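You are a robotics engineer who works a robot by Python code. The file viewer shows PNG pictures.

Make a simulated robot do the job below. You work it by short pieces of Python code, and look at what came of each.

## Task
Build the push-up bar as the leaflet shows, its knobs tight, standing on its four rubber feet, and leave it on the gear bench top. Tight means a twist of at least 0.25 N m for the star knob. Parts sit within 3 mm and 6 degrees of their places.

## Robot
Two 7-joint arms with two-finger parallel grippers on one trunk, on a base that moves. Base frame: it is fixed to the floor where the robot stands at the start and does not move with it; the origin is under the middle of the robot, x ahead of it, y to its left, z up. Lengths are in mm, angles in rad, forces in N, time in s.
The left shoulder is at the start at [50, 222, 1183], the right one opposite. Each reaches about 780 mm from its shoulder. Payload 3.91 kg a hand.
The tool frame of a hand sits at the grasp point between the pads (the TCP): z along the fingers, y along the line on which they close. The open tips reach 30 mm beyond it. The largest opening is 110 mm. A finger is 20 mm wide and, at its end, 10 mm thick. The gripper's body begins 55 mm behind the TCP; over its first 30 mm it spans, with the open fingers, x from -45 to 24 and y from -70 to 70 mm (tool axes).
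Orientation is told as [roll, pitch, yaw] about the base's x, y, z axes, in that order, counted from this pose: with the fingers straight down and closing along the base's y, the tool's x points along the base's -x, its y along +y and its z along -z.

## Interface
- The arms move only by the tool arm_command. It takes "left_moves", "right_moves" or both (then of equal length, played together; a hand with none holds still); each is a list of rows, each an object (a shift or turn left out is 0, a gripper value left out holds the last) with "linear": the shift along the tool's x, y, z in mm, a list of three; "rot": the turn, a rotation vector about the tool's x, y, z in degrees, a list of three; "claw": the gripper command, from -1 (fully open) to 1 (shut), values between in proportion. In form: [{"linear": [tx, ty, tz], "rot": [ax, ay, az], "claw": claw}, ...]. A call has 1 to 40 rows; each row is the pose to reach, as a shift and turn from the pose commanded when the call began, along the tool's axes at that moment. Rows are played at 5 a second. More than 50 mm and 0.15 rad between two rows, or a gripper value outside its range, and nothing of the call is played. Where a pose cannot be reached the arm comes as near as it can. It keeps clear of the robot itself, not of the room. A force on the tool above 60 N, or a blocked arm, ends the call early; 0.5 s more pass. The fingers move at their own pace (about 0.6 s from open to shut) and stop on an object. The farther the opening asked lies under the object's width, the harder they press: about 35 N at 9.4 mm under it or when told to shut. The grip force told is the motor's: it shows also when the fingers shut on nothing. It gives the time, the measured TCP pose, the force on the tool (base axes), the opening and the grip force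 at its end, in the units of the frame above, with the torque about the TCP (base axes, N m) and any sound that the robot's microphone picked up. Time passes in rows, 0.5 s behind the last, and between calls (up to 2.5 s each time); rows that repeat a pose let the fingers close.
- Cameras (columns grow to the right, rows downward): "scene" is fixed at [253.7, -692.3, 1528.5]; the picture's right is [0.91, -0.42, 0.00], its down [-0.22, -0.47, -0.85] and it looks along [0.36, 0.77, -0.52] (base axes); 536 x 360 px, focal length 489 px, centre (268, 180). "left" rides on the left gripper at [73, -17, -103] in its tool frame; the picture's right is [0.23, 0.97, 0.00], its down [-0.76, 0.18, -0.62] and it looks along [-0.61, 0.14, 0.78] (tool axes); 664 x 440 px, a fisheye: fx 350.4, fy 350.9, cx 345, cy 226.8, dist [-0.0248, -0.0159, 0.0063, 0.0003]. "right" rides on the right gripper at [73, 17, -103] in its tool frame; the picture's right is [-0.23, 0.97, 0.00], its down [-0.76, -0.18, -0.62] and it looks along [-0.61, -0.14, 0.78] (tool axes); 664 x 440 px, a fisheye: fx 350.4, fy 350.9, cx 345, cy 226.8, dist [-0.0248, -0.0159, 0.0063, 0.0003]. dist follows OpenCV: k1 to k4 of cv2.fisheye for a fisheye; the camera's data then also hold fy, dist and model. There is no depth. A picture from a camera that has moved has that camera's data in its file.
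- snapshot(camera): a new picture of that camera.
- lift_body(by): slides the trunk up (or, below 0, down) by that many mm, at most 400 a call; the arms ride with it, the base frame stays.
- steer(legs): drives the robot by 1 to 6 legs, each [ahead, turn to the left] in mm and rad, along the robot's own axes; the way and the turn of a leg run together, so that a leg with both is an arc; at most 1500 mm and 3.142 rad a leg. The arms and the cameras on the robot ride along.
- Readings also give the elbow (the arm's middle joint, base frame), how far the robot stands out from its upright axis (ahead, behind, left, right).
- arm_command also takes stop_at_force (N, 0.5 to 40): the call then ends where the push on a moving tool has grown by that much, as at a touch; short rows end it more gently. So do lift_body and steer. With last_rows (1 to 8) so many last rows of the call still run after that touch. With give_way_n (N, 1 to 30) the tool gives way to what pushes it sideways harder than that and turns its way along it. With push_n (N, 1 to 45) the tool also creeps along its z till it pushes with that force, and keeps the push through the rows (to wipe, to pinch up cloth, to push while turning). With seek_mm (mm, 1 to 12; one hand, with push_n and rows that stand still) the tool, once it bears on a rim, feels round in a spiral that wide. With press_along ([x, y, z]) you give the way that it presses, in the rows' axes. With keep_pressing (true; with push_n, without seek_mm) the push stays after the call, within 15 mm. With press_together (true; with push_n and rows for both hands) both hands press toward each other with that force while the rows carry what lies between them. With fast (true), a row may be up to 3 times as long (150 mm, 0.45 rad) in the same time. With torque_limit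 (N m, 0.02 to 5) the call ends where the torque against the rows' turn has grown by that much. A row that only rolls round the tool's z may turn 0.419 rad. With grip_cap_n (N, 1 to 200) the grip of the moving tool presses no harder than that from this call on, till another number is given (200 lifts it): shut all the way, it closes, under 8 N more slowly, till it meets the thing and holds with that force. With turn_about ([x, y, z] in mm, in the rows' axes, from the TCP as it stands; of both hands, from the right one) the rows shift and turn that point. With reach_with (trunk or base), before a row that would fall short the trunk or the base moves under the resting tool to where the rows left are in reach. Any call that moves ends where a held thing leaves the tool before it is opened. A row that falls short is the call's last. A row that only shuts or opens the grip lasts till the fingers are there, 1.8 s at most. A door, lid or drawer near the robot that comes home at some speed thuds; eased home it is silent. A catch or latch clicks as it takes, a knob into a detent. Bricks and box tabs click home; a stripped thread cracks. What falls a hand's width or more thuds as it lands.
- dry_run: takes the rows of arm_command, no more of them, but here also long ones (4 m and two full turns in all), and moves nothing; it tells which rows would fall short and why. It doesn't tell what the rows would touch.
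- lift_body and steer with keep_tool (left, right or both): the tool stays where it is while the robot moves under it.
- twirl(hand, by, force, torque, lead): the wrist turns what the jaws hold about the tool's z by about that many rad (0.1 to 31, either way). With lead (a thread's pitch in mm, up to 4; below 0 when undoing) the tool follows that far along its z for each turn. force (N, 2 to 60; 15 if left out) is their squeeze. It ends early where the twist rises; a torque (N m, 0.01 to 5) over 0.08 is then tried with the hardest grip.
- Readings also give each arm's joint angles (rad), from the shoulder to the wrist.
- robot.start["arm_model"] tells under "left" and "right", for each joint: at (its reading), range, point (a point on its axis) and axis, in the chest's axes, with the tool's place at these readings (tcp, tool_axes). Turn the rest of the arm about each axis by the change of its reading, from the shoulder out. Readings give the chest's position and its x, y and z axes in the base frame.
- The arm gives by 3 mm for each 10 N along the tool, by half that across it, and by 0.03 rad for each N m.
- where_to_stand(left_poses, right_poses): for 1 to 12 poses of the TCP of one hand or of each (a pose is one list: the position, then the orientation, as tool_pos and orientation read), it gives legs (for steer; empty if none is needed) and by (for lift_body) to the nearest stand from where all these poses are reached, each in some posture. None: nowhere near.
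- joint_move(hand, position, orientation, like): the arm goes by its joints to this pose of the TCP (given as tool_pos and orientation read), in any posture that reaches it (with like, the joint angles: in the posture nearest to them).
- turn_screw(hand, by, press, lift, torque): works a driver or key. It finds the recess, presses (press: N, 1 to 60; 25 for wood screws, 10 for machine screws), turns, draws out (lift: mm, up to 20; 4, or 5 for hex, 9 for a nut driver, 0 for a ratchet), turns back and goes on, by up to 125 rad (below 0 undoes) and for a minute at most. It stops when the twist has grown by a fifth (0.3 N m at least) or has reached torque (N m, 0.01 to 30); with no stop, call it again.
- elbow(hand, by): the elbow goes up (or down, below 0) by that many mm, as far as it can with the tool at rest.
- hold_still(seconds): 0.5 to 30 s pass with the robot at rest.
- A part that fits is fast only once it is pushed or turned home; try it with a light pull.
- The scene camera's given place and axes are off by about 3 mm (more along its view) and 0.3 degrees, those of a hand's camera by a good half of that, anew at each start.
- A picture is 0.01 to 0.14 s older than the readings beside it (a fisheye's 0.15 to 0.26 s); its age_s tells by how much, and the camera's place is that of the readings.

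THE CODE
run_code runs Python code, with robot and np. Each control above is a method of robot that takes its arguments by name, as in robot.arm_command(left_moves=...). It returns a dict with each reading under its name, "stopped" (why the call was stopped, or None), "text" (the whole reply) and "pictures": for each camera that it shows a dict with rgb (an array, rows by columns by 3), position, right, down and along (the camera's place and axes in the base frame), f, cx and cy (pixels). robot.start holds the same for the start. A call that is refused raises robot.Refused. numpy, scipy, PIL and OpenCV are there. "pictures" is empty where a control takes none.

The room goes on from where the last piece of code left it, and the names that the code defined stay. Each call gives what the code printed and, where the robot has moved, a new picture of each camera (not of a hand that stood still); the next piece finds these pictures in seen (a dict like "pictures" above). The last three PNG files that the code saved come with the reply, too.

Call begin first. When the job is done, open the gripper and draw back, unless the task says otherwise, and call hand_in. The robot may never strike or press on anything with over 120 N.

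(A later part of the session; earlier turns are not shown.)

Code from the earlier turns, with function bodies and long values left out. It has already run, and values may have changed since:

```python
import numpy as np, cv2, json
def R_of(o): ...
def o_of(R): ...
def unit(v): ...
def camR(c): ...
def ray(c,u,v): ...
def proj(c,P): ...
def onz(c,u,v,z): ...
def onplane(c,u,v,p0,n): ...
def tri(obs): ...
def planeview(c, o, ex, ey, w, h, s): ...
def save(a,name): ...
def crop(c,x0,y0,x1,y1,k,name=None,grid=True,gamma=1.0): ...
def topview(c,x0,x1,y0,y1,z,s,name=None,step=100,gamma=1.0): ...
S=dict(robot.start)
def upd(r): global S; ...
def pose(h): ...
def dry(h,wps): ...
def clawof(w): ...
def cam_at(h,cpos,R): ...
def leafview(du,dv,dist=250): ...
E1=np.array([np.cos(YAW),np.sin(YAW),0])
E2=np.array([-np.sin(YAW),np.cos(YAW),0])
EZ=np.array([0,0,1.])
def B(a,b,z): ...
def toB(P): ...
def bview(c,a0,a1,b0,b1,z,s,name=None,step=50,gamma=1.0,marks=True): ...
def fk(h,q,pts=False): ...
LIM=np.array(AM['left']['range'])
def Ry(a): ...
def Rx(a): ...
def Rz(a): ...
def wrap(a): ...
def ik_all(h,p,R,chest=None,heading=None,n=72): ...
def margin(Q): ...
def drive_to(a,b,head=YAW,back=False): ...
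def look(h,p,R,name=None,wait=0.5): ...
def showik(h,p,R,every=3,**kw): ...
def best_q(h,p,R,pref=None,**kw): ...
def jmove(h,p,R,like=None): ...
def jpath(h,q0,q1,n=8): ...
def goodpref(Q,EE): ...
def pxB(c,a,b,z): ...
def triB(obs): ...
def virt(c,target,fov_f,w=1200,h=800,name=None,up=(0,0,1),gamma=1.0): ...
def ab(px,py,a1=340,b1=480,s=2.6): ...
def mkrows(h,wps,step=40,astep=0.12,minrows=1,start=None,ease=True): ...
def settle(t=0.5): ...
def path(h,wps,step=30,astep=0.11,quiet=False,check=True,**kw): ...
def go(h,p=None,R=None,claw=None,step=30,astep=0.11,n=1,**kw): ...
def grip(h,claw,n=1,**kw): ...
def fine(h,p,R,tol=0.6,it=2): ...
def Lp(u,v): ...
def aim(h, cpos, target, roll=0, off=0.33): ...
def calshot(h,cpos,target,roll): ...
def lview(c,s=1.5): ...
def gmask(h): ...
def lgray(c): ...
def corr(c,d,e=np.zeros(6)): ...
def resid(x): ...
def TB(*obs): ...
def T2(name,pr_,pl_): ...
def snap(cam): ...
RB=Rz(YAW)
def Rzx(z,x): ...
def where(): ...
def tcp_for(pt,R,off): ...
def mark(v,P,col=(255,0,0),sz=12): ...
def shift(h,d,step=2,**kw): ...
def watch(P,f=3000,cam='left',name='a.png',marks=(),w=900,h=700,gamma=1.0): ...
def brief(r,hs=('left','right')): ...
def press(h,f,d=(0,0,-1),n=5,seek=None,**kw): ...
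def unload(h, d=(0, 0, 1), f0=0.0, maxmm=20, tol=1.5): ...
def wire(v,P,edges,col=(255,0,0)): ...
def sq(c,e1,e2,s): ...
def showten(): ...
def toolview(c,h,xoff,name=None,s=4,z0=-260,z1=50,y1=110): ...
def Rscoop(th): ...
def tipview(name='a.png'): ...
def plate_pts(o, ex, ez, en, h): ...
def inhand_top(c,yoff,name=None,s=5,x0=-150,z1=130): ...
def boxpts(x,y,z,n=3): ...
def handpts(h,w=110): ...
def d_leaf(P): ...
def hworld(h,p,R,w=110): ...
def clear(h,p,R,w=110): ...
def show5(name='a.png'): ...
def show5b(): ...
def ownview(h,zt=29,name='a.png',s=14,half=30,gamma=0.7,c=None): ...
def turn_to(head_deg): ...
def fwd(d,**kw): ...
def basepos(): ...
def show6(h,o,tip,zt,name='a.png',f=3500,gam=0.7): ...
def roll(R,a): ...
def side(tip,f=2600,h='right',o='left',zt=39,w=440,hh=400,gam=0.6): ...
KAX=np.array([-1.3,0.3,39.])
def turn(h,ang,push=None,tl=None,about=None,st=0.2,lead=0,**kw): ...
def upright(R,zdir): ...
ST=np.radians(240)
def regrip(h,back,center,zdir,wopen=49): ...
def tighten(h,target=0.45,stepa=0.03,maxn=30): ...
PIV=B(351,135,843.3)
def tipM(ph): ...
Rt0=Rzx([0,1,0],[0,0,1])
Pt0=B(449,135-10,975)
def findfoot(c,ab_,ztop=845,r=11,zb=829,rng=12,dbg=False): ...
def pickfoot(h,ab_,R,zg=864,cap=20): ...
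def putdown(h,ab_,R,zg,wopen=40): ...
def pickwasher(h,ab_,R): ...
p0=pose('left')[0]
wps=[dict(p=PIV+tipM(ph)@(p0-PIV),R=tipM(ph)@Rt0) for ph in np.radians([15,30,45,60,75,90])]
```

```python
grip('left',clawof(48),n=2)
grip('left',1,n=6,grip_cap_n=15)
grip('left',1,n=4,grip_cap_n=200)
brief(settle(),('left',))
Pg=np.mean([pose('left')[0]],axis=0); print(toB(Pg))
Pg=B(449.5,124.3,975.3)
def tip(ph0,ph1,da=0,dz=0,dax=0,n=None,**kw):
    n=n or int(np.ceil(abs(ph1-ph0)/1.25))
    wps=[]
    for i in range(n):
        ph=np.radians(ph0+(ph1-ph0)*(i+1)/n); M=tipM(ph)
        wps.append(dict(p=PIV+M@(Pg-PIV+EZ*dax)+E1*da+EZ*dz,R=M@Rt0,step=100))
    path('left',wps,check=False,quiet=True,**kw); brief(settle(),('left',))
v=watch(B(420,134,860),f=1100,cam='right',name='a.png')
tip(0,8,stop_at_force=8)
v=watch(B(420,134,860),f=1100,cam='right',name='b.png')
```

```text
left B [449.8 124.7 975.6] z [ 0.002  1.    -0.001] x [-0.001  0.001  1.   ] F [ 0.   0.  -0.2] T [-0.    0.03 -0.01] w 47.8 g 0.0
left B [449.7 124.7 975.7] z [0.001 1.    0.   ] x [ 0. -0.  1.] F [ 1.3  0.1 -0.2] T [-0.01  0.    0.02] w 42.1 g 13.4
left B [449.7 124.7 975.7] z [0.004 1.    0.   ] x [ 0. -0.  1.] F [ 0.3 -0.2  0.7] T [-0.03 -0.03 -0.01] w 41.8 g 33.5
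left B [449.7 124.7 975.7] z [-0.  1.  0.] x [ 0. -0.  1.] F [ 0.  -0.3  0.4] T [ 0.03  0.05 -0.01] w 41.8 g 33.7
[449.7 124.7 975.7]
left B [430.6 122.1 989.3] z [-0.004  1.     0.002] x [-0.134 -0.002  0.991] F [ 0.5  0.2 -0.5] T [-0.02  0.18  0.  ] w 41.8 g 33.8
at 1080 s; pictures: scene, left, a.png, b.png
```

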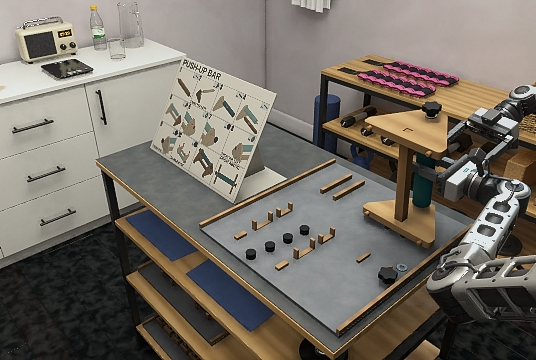

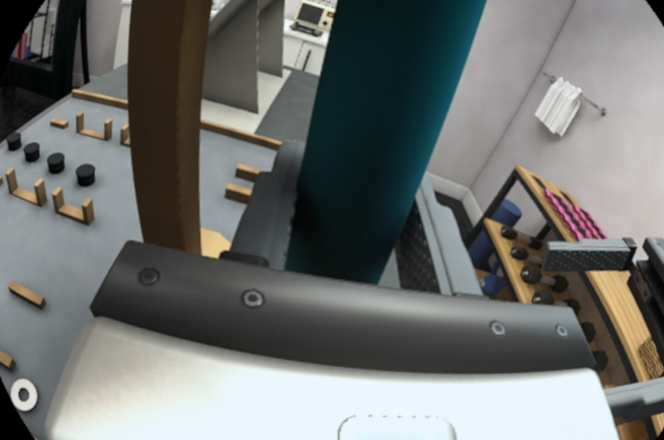

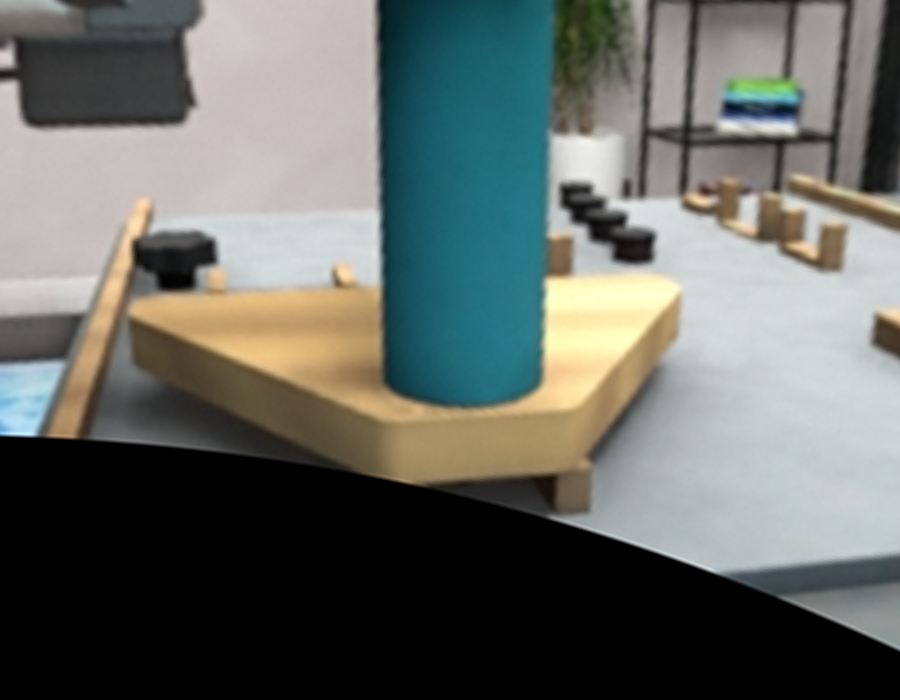

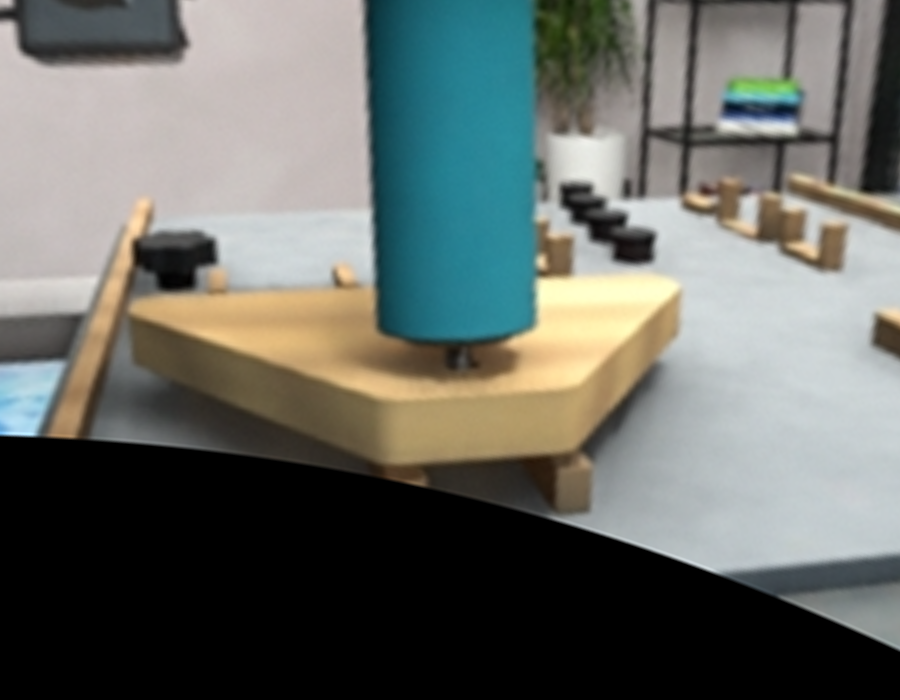

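```python
tip(8,13,dax=-0.5,stop_at_force=8)
v=watch(B(420,134,875),f=1100,cam='right',name='a.png')
tip(13,20,dax=-0.5,stop_at_force=8)
v=watch(B(420,134,875),f=1100,cam='right',name='b.png')
```

```text
left B [417.7 125.8 994. ] z [ 0.005  1.    -0.002] x [-0.222  0.003  0.975] F [ 0.1 -1.  -1.5] T [-0.01  0.14 -0.01] w 41.8 g 33.3
left B [397.2 125.4 999.8] z [-0.001  1.    -0.   ] x [-0.346 -0.     0.938] F [-1.4  0.2 -1.1] T [ 0.03  0.14 -0.04] w 41.8 g 33.4
at 1084 s; pictures: scene, left, a.png, b.png
```

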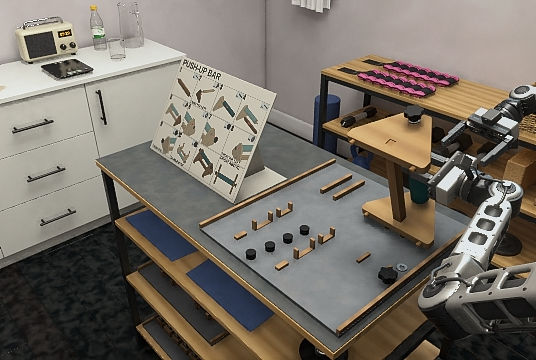

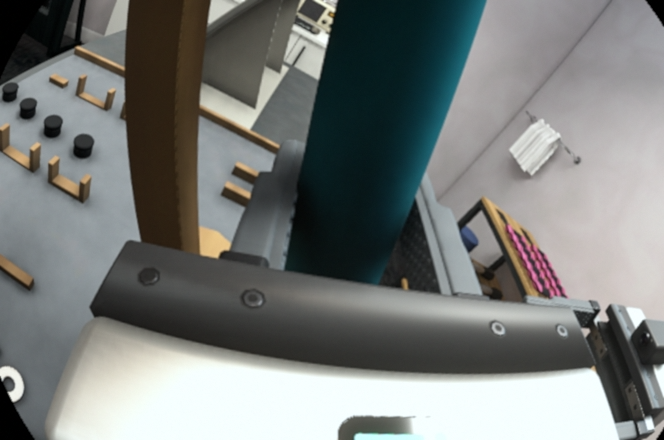

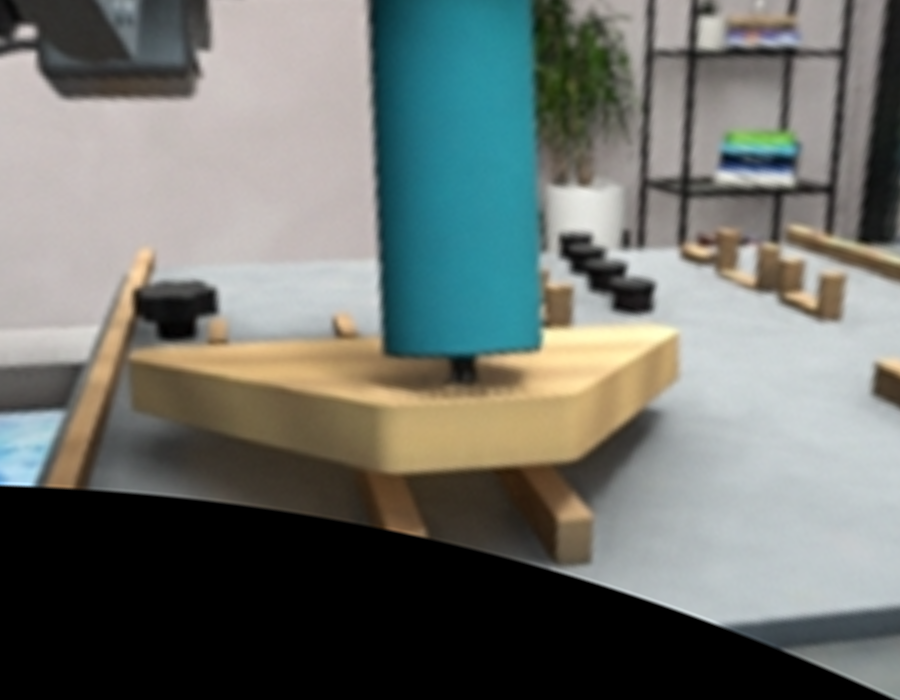

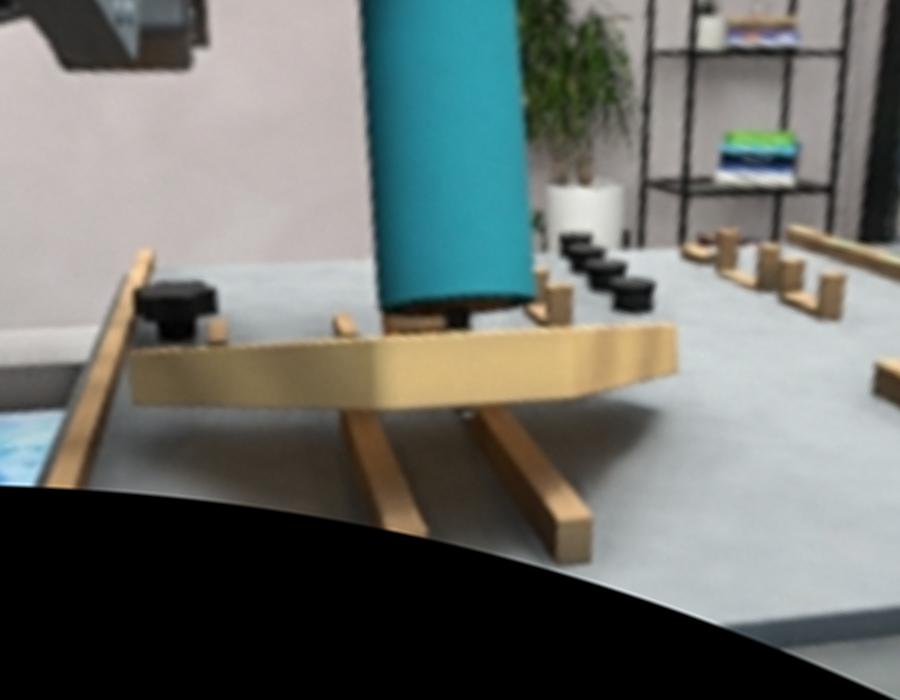

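```python
tip(20,35,dax=-0.7,stop_at_force=8)
v=watch(B(400,134,885),f=1100,cam='right',name='a.png')
tip(35,50,dax=-1,stop_at_force=8)
v=watch(B(400,134,895),f=1100,cam='right',name='b.png')
c=snap('scene'); v=virt(c,B(330,134,930),1900,900,700); save(v['rgb'],'c.png')
```

```text
left B [ 356.6  123.2 1007.8] z [0.002 1.    0.   ] x [-0.574  0.001  0.819] F [-3.2  0.3 -0.5] T [-0.02  0.13  0.02] w 41.8 g 33.6
left B [ 311.9  124.2 1001.9] z [ 0.     1.    -0.001] x [-0.769  0.001  0.64 ] F [-2.  -0.1 -3. ] T [-0.05  0.02  0.01] w 41.8 g 33.2
at 1091 s; pictures: scene, left, a.png, b.png, c.png
```

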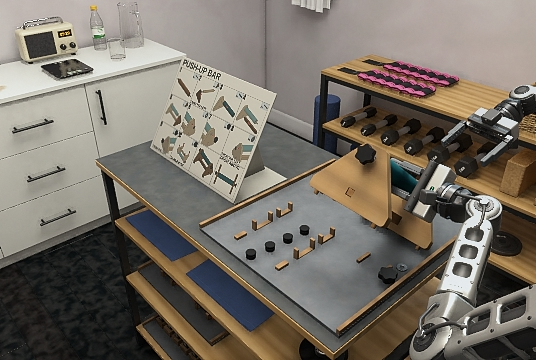

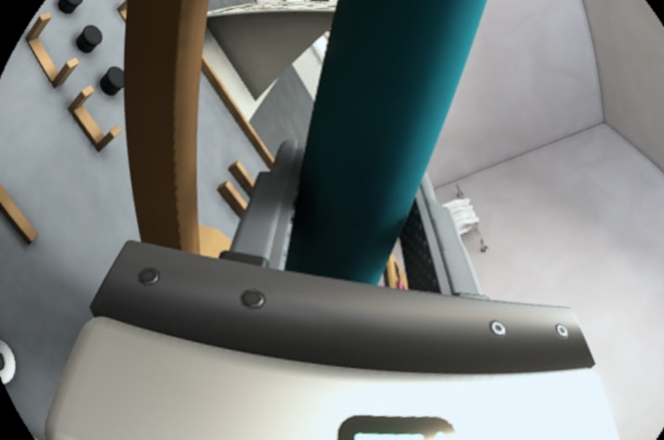

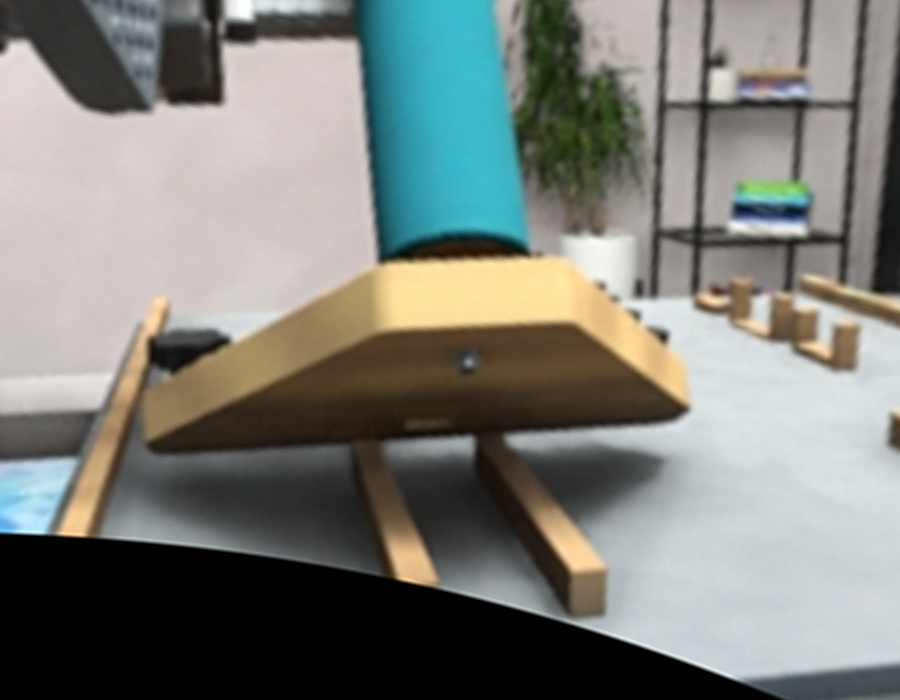

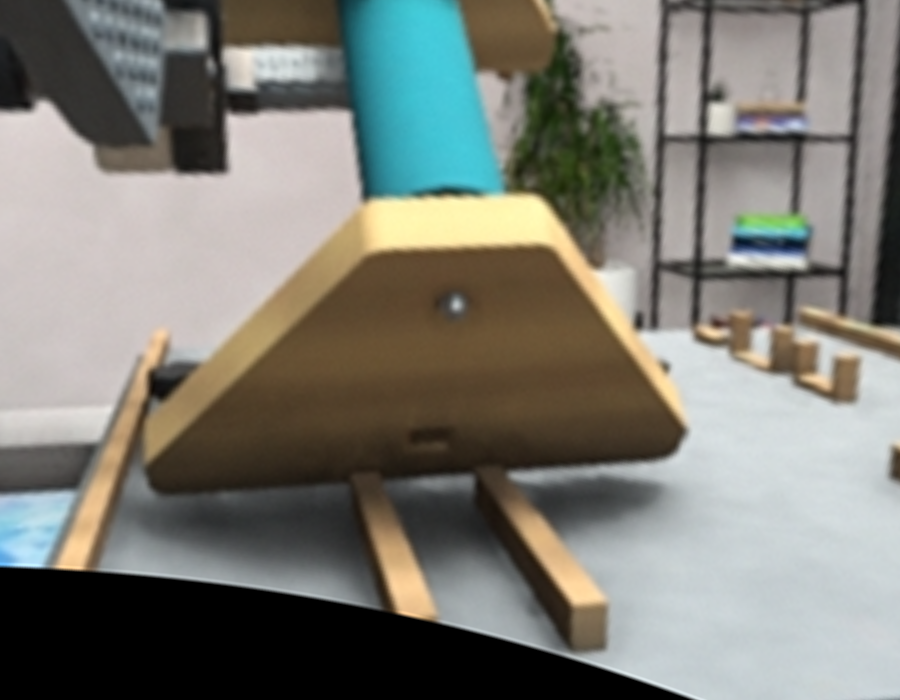

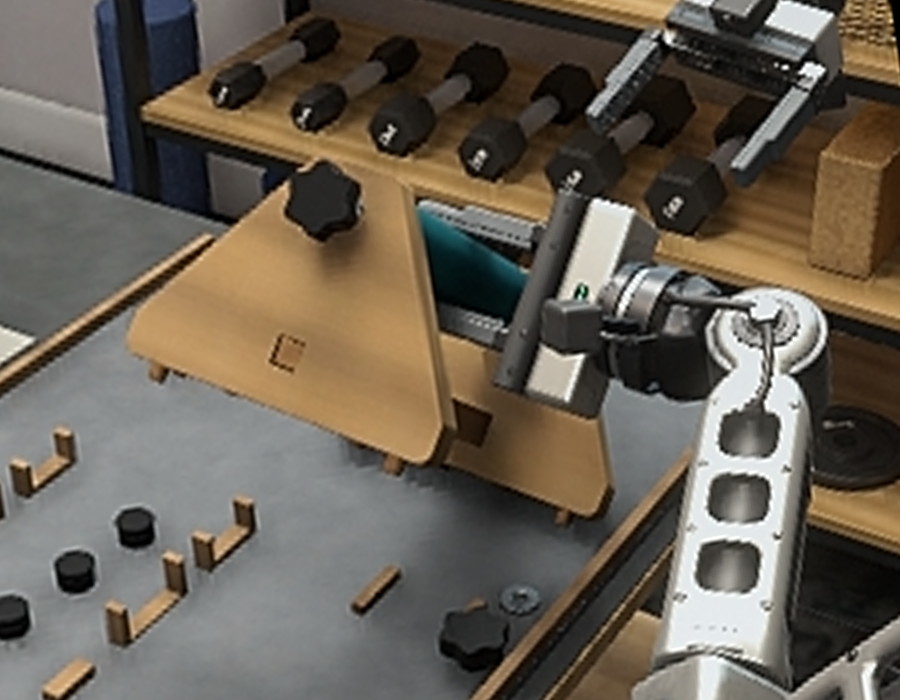

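```python
tip(50,65,dax=-1,stop_at_force=8)
v=watch(B(380,134,895),f=1100,cam='right',name='a.png')
tip(65,78,dax=-1,stop_at_force=8)
v=watch(B(360,134,895),f=1100,cam='right',name='b.png')
c=snap('scene'); v=virt(c,B(230,134,900),1700,900,700); save(v['rgb'],'c.png')
print(np.round(S['left_joint angles'],2), toB(S['left_elbow']))
```

```text
left B [275.1 125.4 986.7] z [-0.001  1.     0.001] x [-0.906 -0.001  0.424] F [-2.7  0.4 -4.9] T [-0.01  0.18  0.07] w 41.8 g 33.7
left B [245.9 123.7 968. ] z [ 0.001  1.    -0.003] x [-0.978  0.001  0.208] F [-2.1  0.3 -5.5] T [-0.05  0.13  0.05] w 41.8 g 33.5
[ 0.42  0.35 -1.01  1.94 -0.86 -1.09 -0.52] [   0.5 -213.4  908.5]
at 1097 s; pictures: scene, left, a.png, b.png, c.png
```

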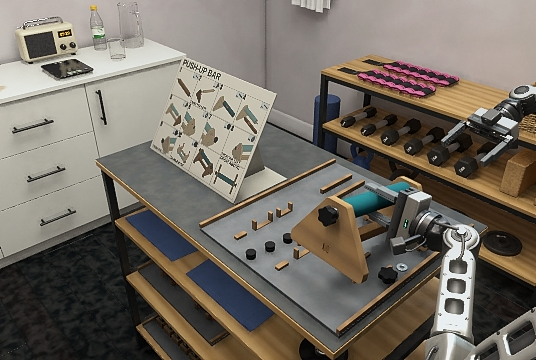

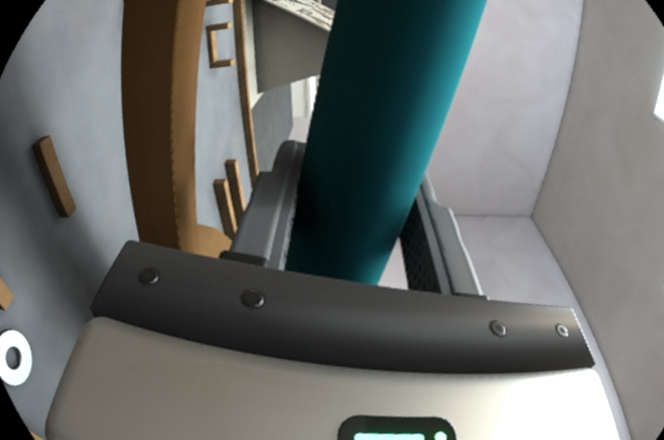

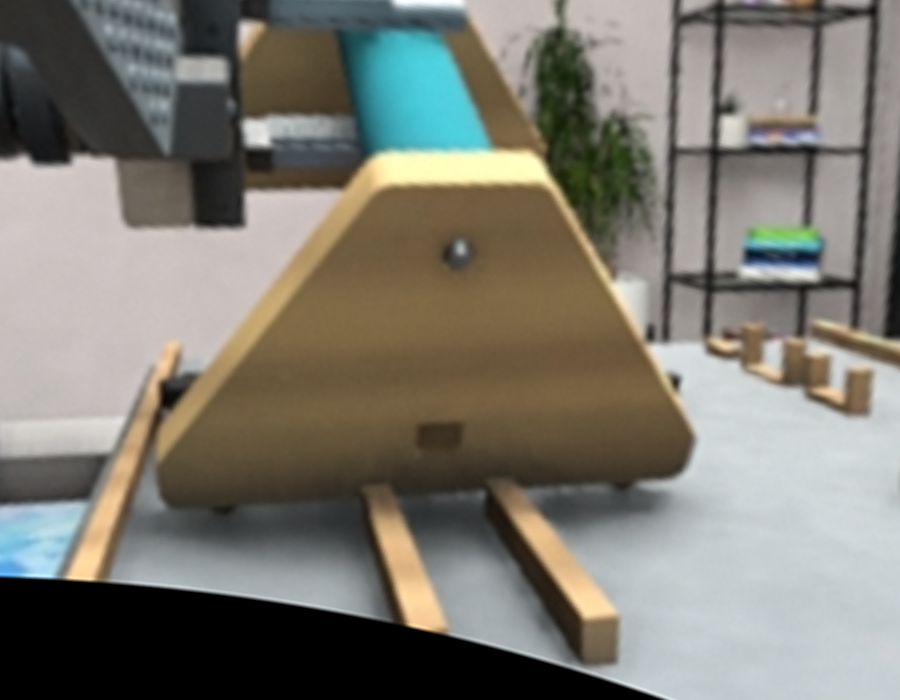

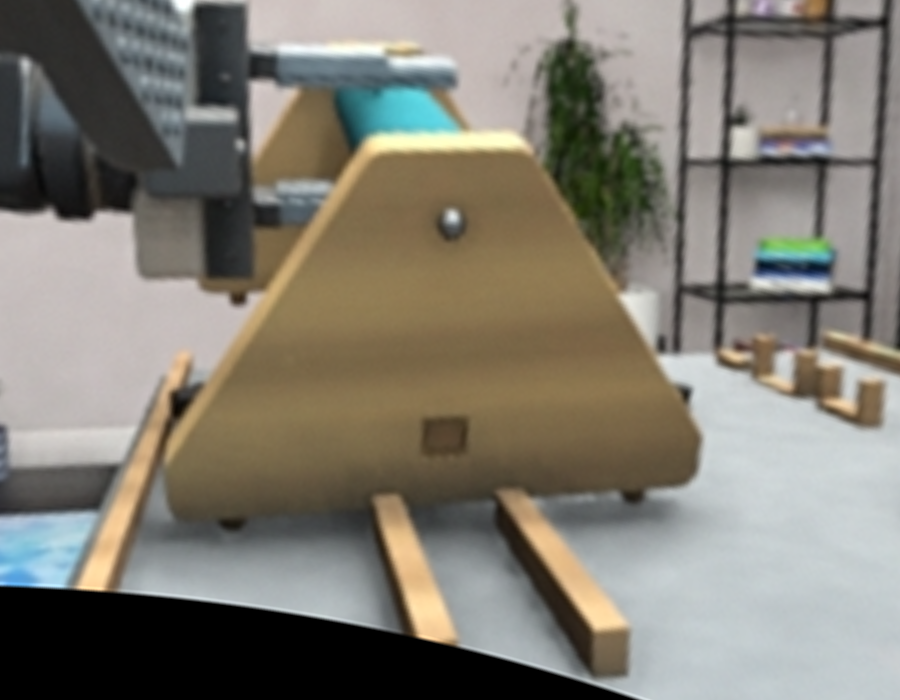

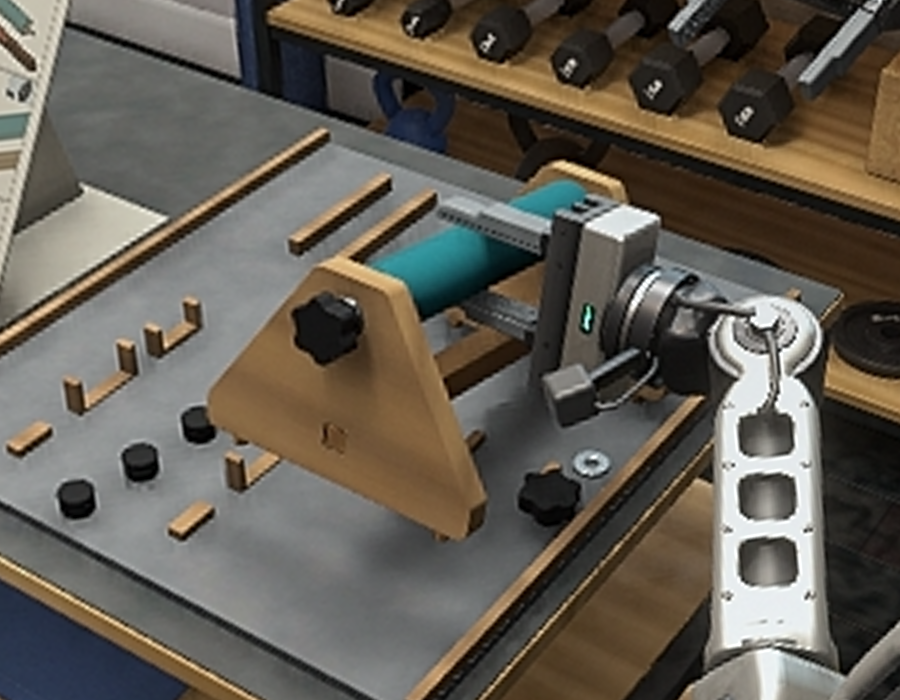

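```python
tip(78,79,dax=-1,dz=3,n=2,stop_at_force=8)
tip(79,83,dax=-1,dz=6,n=4,stop_at_force=8)
tip(83,84,dax=-1,dz=7,da=-13,n=5,stop_at_force=8)
tip(84,90,dax=-1,dz=8,da=-13,n=6,stop_at_force=6)
v=watch(B(340,134,895),f=1100,cam='right',name='b.png')
c=snap('scene'); v=virt(c,B(200,134,880),1700,900,700); save(v['rgb'],'c.png')
```

```text
left B [240.5 124.1 968.1] z [0.    1.    0.003] x [-0.981 -0.001  0.192] F [-0.1  0.3 -5.6] T [-0.06 -0.03  0.04] w 41.8 g 33.6
left B [233.4 123.8 964.1] z [-0.001  1.     0.003] x [-0.993 -0.002  0.115] F [-0.4  1.1 -4.3] T [-0.02 -0.17  0.  ] w 41.8 g 33.4
left B [216.1 124.3 961.5] z [-0.001  1.    -0.002] x [-0.995 -0.001  0.102] F [-0.2 -0.1 -3.8] T [-0.05 -0.39  0.01] w 41.8 g 33.5
left B [208.2 126.3 951.1] z [-0.007  1.    -0.005] x [-1.    -0.007  0.009] F [-0.4 -0.4 -5.6] T [-0.04 -0.2   0.02] w 41.8 g 34.1
at 1104 s; pictures: scene, left, b.png, c.png
```

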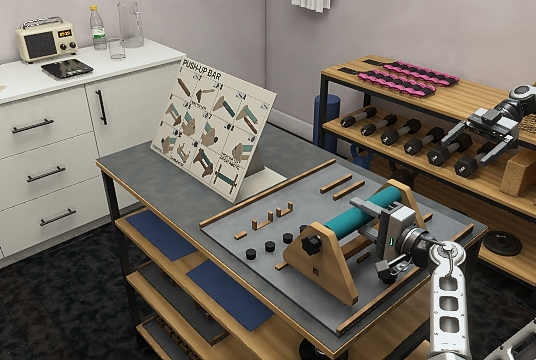

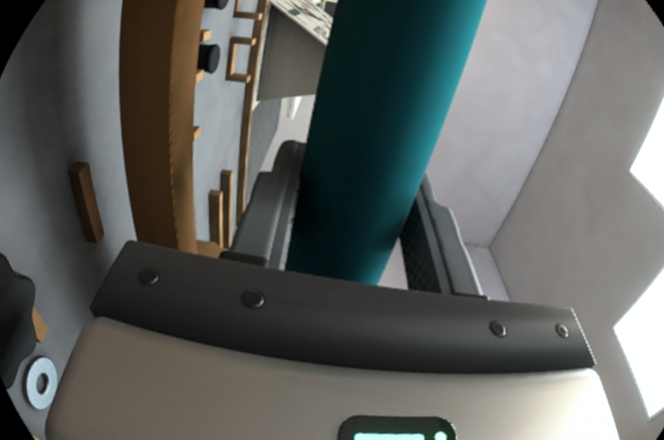

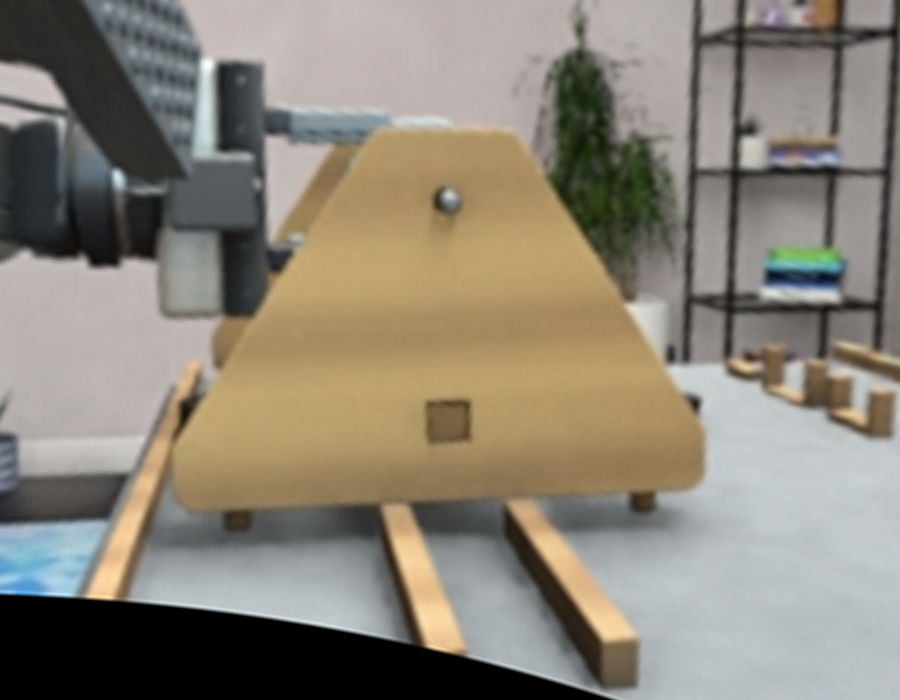

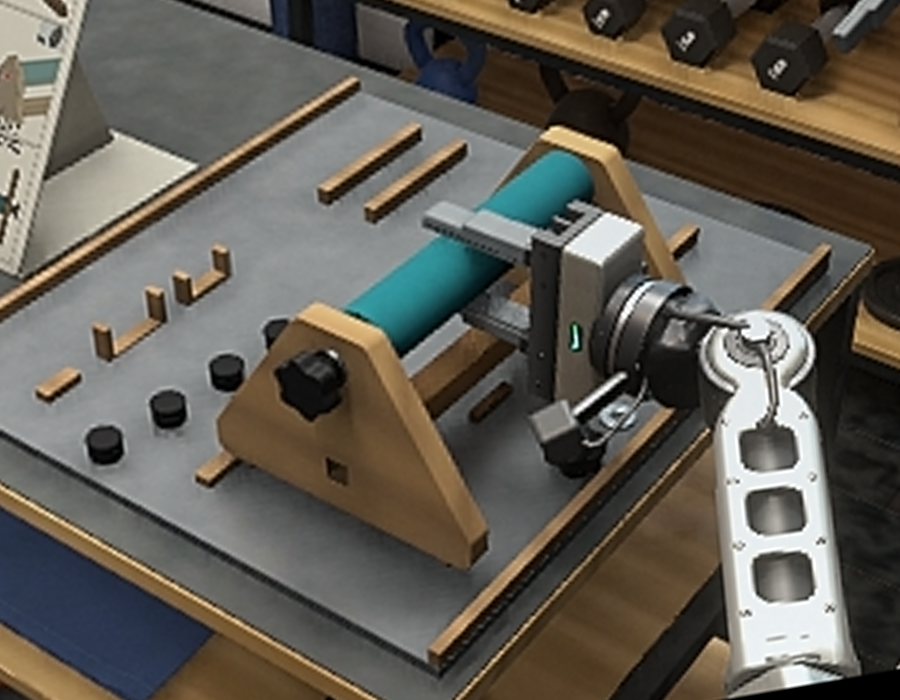

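```python
for i in range(6):
    r=shift('left',[0,0,-2.5],step=1,quiet=True); r=settle(); brief(r,('left',))
    if r['left_ft_force'][2]>-1.2: break
c=snap('scene'); v=virt(c,B(200,134,880),2200,1000,750); save(v['rgb'],'c.png')
c=snap('left'); save(c['rgb'],'a.png')
```

```text
left B [209.3 125.2 945.7] z [-0.005  1.    -0.005] x [-1.    -0.005  0.012] F [ 0.   0.4 -6. ] T [-0.06 -0.07 -0.01] w 41.8 g 33.1
left B [207.1 124.8 946. ] z [-0.004  1.    -0.001] x [-1.    -0.004  0.008] F [ 0.7  1.3 -5.2] T [-0.03 -0.13  0.02] w 41.8 g 33.3
left B [206.4 124.2 942.3] z [-0.004  1.     0.   ] x [-1.    -0.004  0.009] F [ 0.4  0.5 -2. ] T [-0.04 -0.19  0.03] w 41.8 g 34.1
left B [207.6 125.4 941.9] z [-0.004  1.     0.004] x [-1.    -0.004  0.005] F [-1.2  0.5  2.9] T [ 0.02 -0.29  0.02] w 41.8 g 33.7
at 1110 s; pictures: scene, left, c.png, a.png
```

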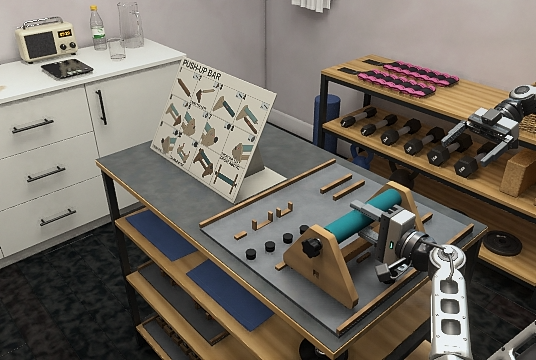

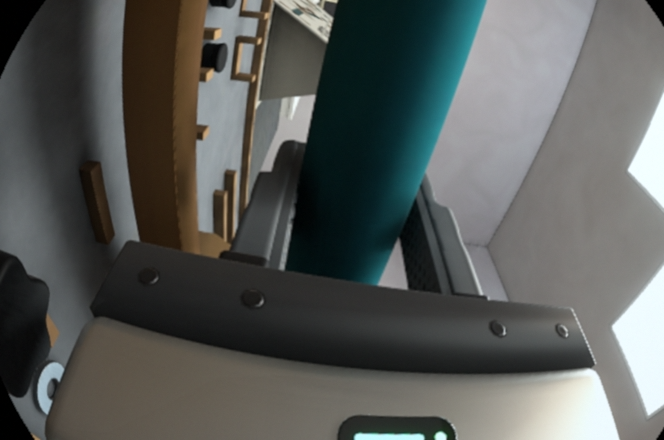

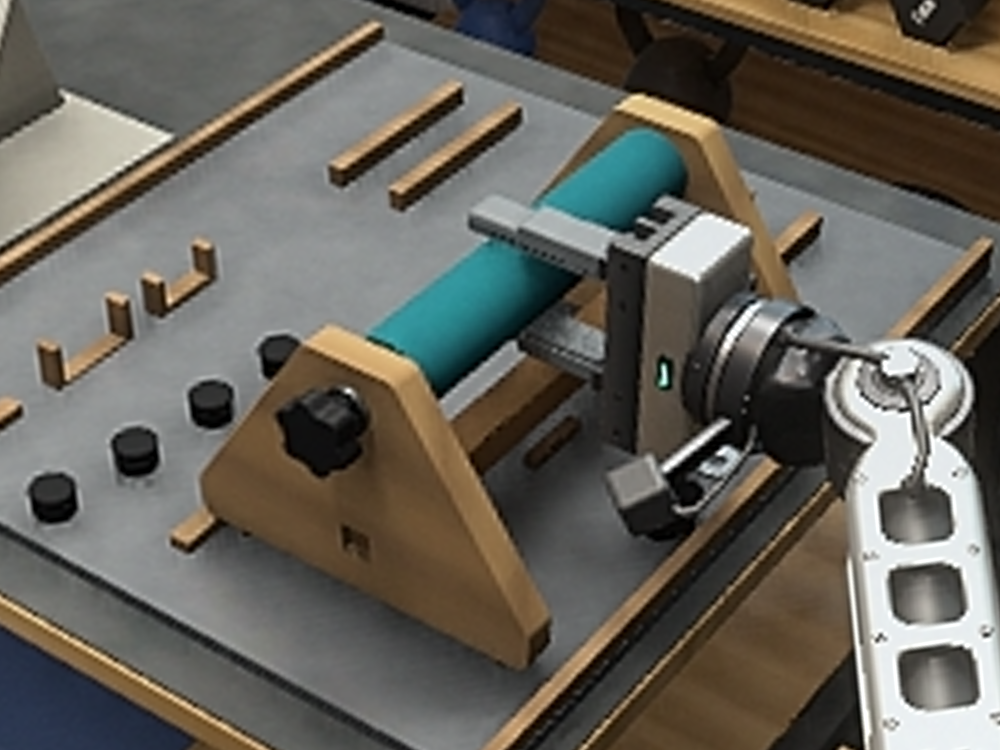

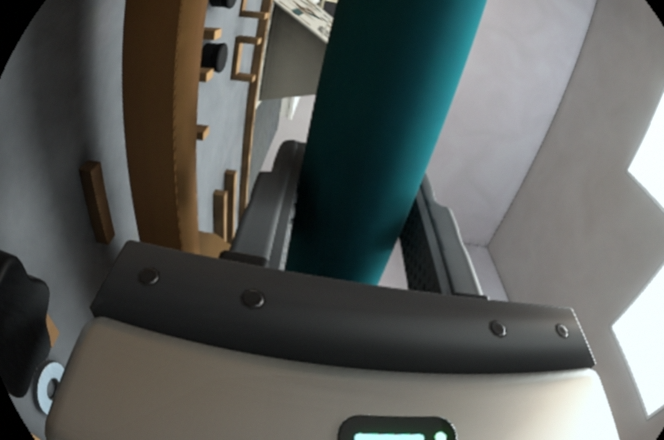

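```python
shift('left',[0,0,0.8],step=1,quiet=True)
grip('left',clawof(50),n=2); grip('left',clawof(60),n=2)
p,R=pose('left'); Rh=tipM(np.pi/2)@Rt0
go('left',B(207,60,943),Rh,step=8,stop_at_force=5)
go('left',B(215,0,960),Rh,step=15)
go('left',B(215,-5,965),roll(Rh,0),step=15,quiet=True)
c=snap('left'); save(c['rgb'],'a.png')
```

```text
left B [207.4 124.4 943.6] z [-0.004  1.     0.001] x [-1.    -0.004  0.009] F [0.1 0.3 0. ] T [-0.04  0.   -0.01] w 49.7 g 0.1
left B [207.4 124.4 943.6] z [-0.004  1.     0.001] x [-1.    -0.004  0.011] F [0.4 0.5 0.2] T [-0.01  0.04  0.03] w 59.7 g 0.0
left B [206.5  60.3 940.6] z [0.003 1.    0.   ] x [-1.     0.003 -0.002] F [-0.3 -0.2 -0.7] T [ 0.01 -0.   -0.03] w 59.7 g 0.1
left B [217.1  -0.3 960.5] z [0.003 1.    0.002] x [-1.     0.003 -0.002] F [ 0.8 -0.5 -0.2] T [ 0.03 -0.02  0.01] w 59.7 g 0.0
at 1119 s; pictures: scene, left, a.png
```

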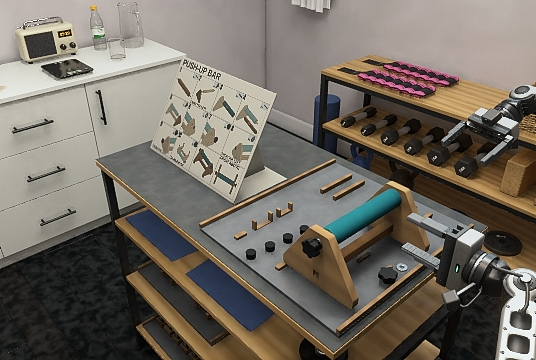

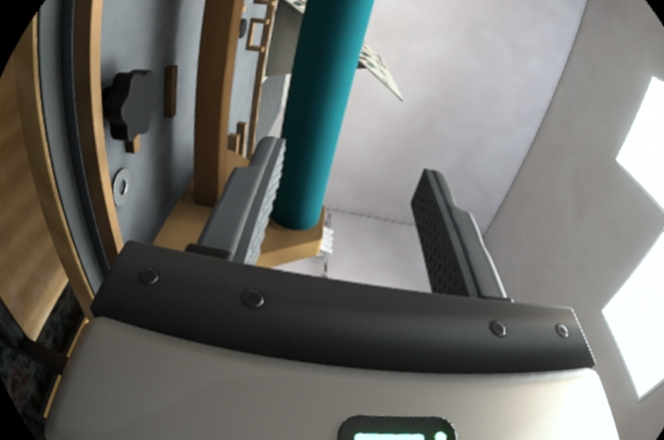

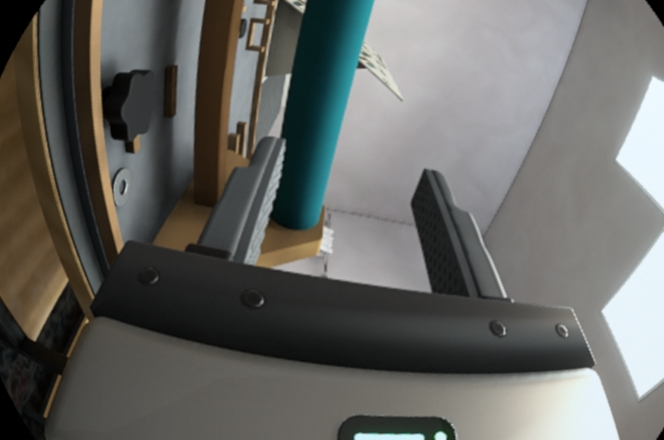

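```python
go('left',B(200,-5,965),Rt0,step=20,astep=0.13)
print(np.round(S['left_joint angles'],2), toB(S['left_elbow']))
cL1=snap('left'); v=virt(cL1,B(210,133,890),1000,1200,700,name='a.png')
go('left',B(120,-5,930),Rt0,step=20)
print(np.round(S['left_joint angles'],2), toB(S['left_elbow']))
cL2=snap('left'); v=virt(cL2,B(110,133,890),1300,1000,800,name='b.png')
```

```text
left B [200.   -6.4 962.8] z [-0.003  1.     0.002] x [-0.002 -0.002  1.   ] F [-0.6 -0.2 -0.8] T [0.   0.   0.02] w 59.7 g 0.0
[ 0.27  0.66 -1.25  2.34 -1.07 -1.35 -1.76] [ -76.1 -267.1  926. ]
left B [118.3  -2.7 932.6] z [ 0.001  1.    -0.005] x [-0.001  0.005  1.   ] F [0.  0.1 0.8] T [ 0.03 -0.02 -0.01] w 59.7 g 0.1
[ 0.22  0.98 -1.22  2.31 -1.1  -1.24 -1.43] [-143.  -296.8  989.1]
at 1124 s; pictures: scene, left, a.png, b.png
```

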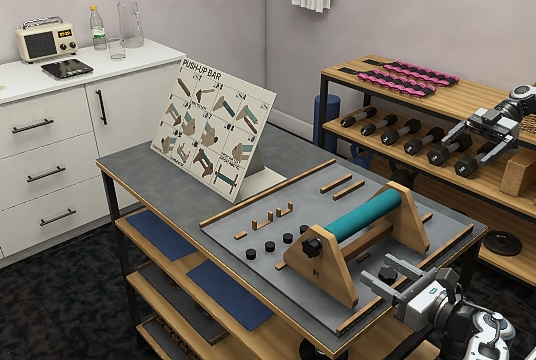

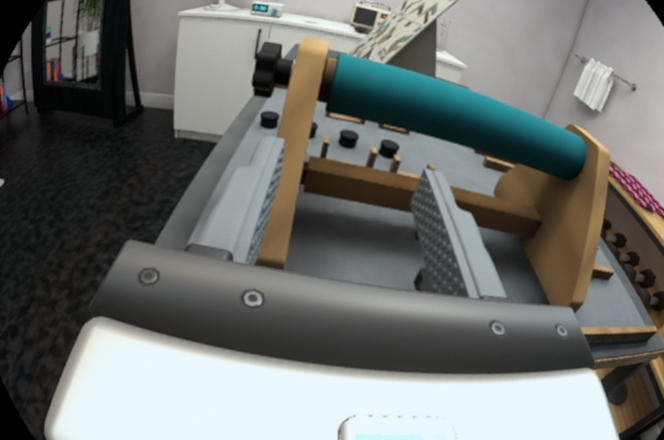

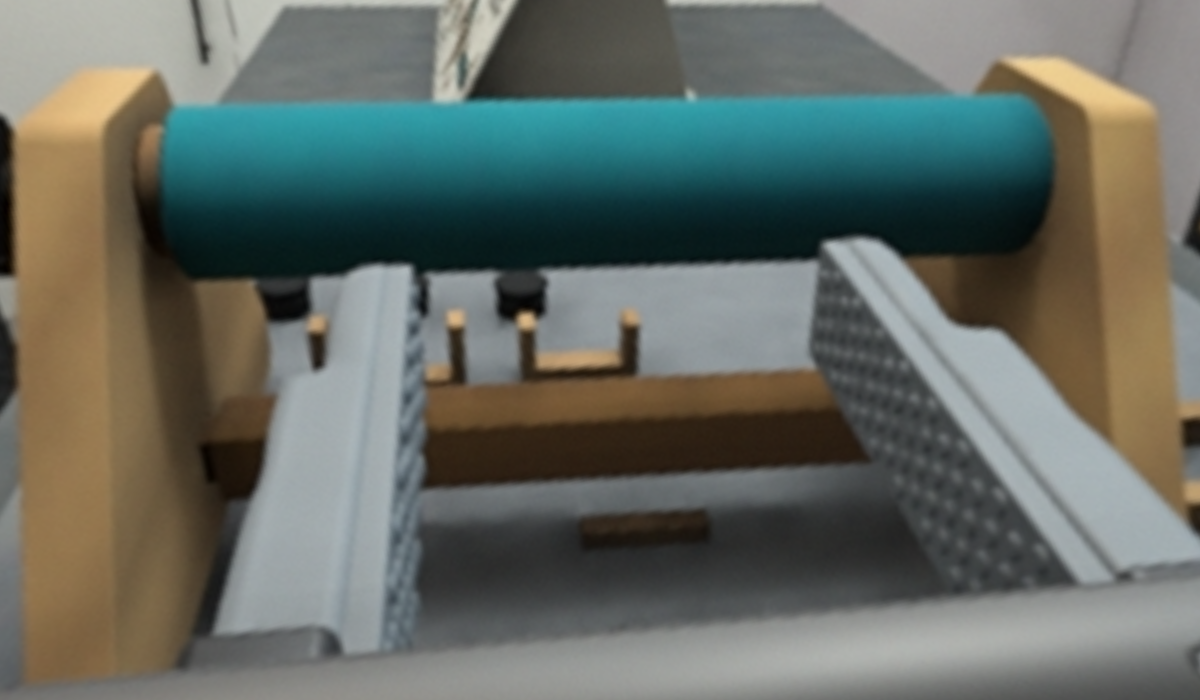

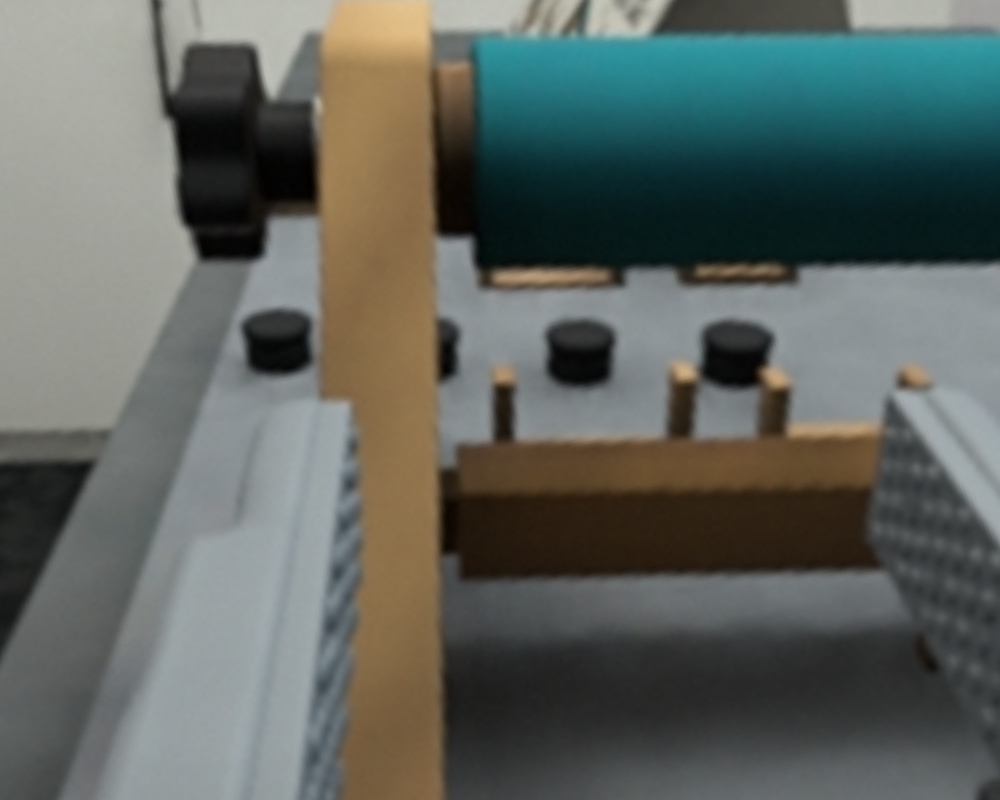

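```python
def plate_wire(v,a0,a1,bc,zb,col=(255,0,0),inv=False,yaw=0):
    ex=np.cos(yaw)*E2-np.sin(yaw)*E1; en=np.cos(yaw)*E1+np.sin(yaw)*E2
    o=B((a0+a1)/2,bc,zb); ez=-EZ if inv else EZ
    P=plate_pts(o,ex,ez,en,-(a1-a0)/2)+plate_pts(o,ex,ez,en,(a1-a0)/2)
    E=[(i,(i+1)%8) for i in range(8)]+[(8+i,8+(i+1)%8) for i in range(8)]+[(i,i+8) for i in range(8)]
    wire(v,P,E,col)
v=virt(cL2,B(110,133,890),1300,1000,800); plate_wire(v,82,100,134,837.5); save(v['rgb'],'a.png')
v=virt(cL1,B(210,133,890),900,1200,700); plate_wire(v,82,100,134,837.5); plate_wire(v,324.5,342.5,134,837.5); save(v['rgb'],'b.png')
cR=snap('right'); v=virt(cR,B(340,134,895),1400,900,750); plate_wire(v,324.5,342.5,134,837.5); mark(v,B(350,134,942.5)); save(v['rgb'],'c.png')
print((RB.T@pose('right')[1]).round(2))
```

```text
[[ 0.43 -0.2  -0.88]
 [-0.09 -0.98  0.18]
 [-0.9   0.   -0.44]]
at 1124 s; pictures: a.png, b.png, c.png
```

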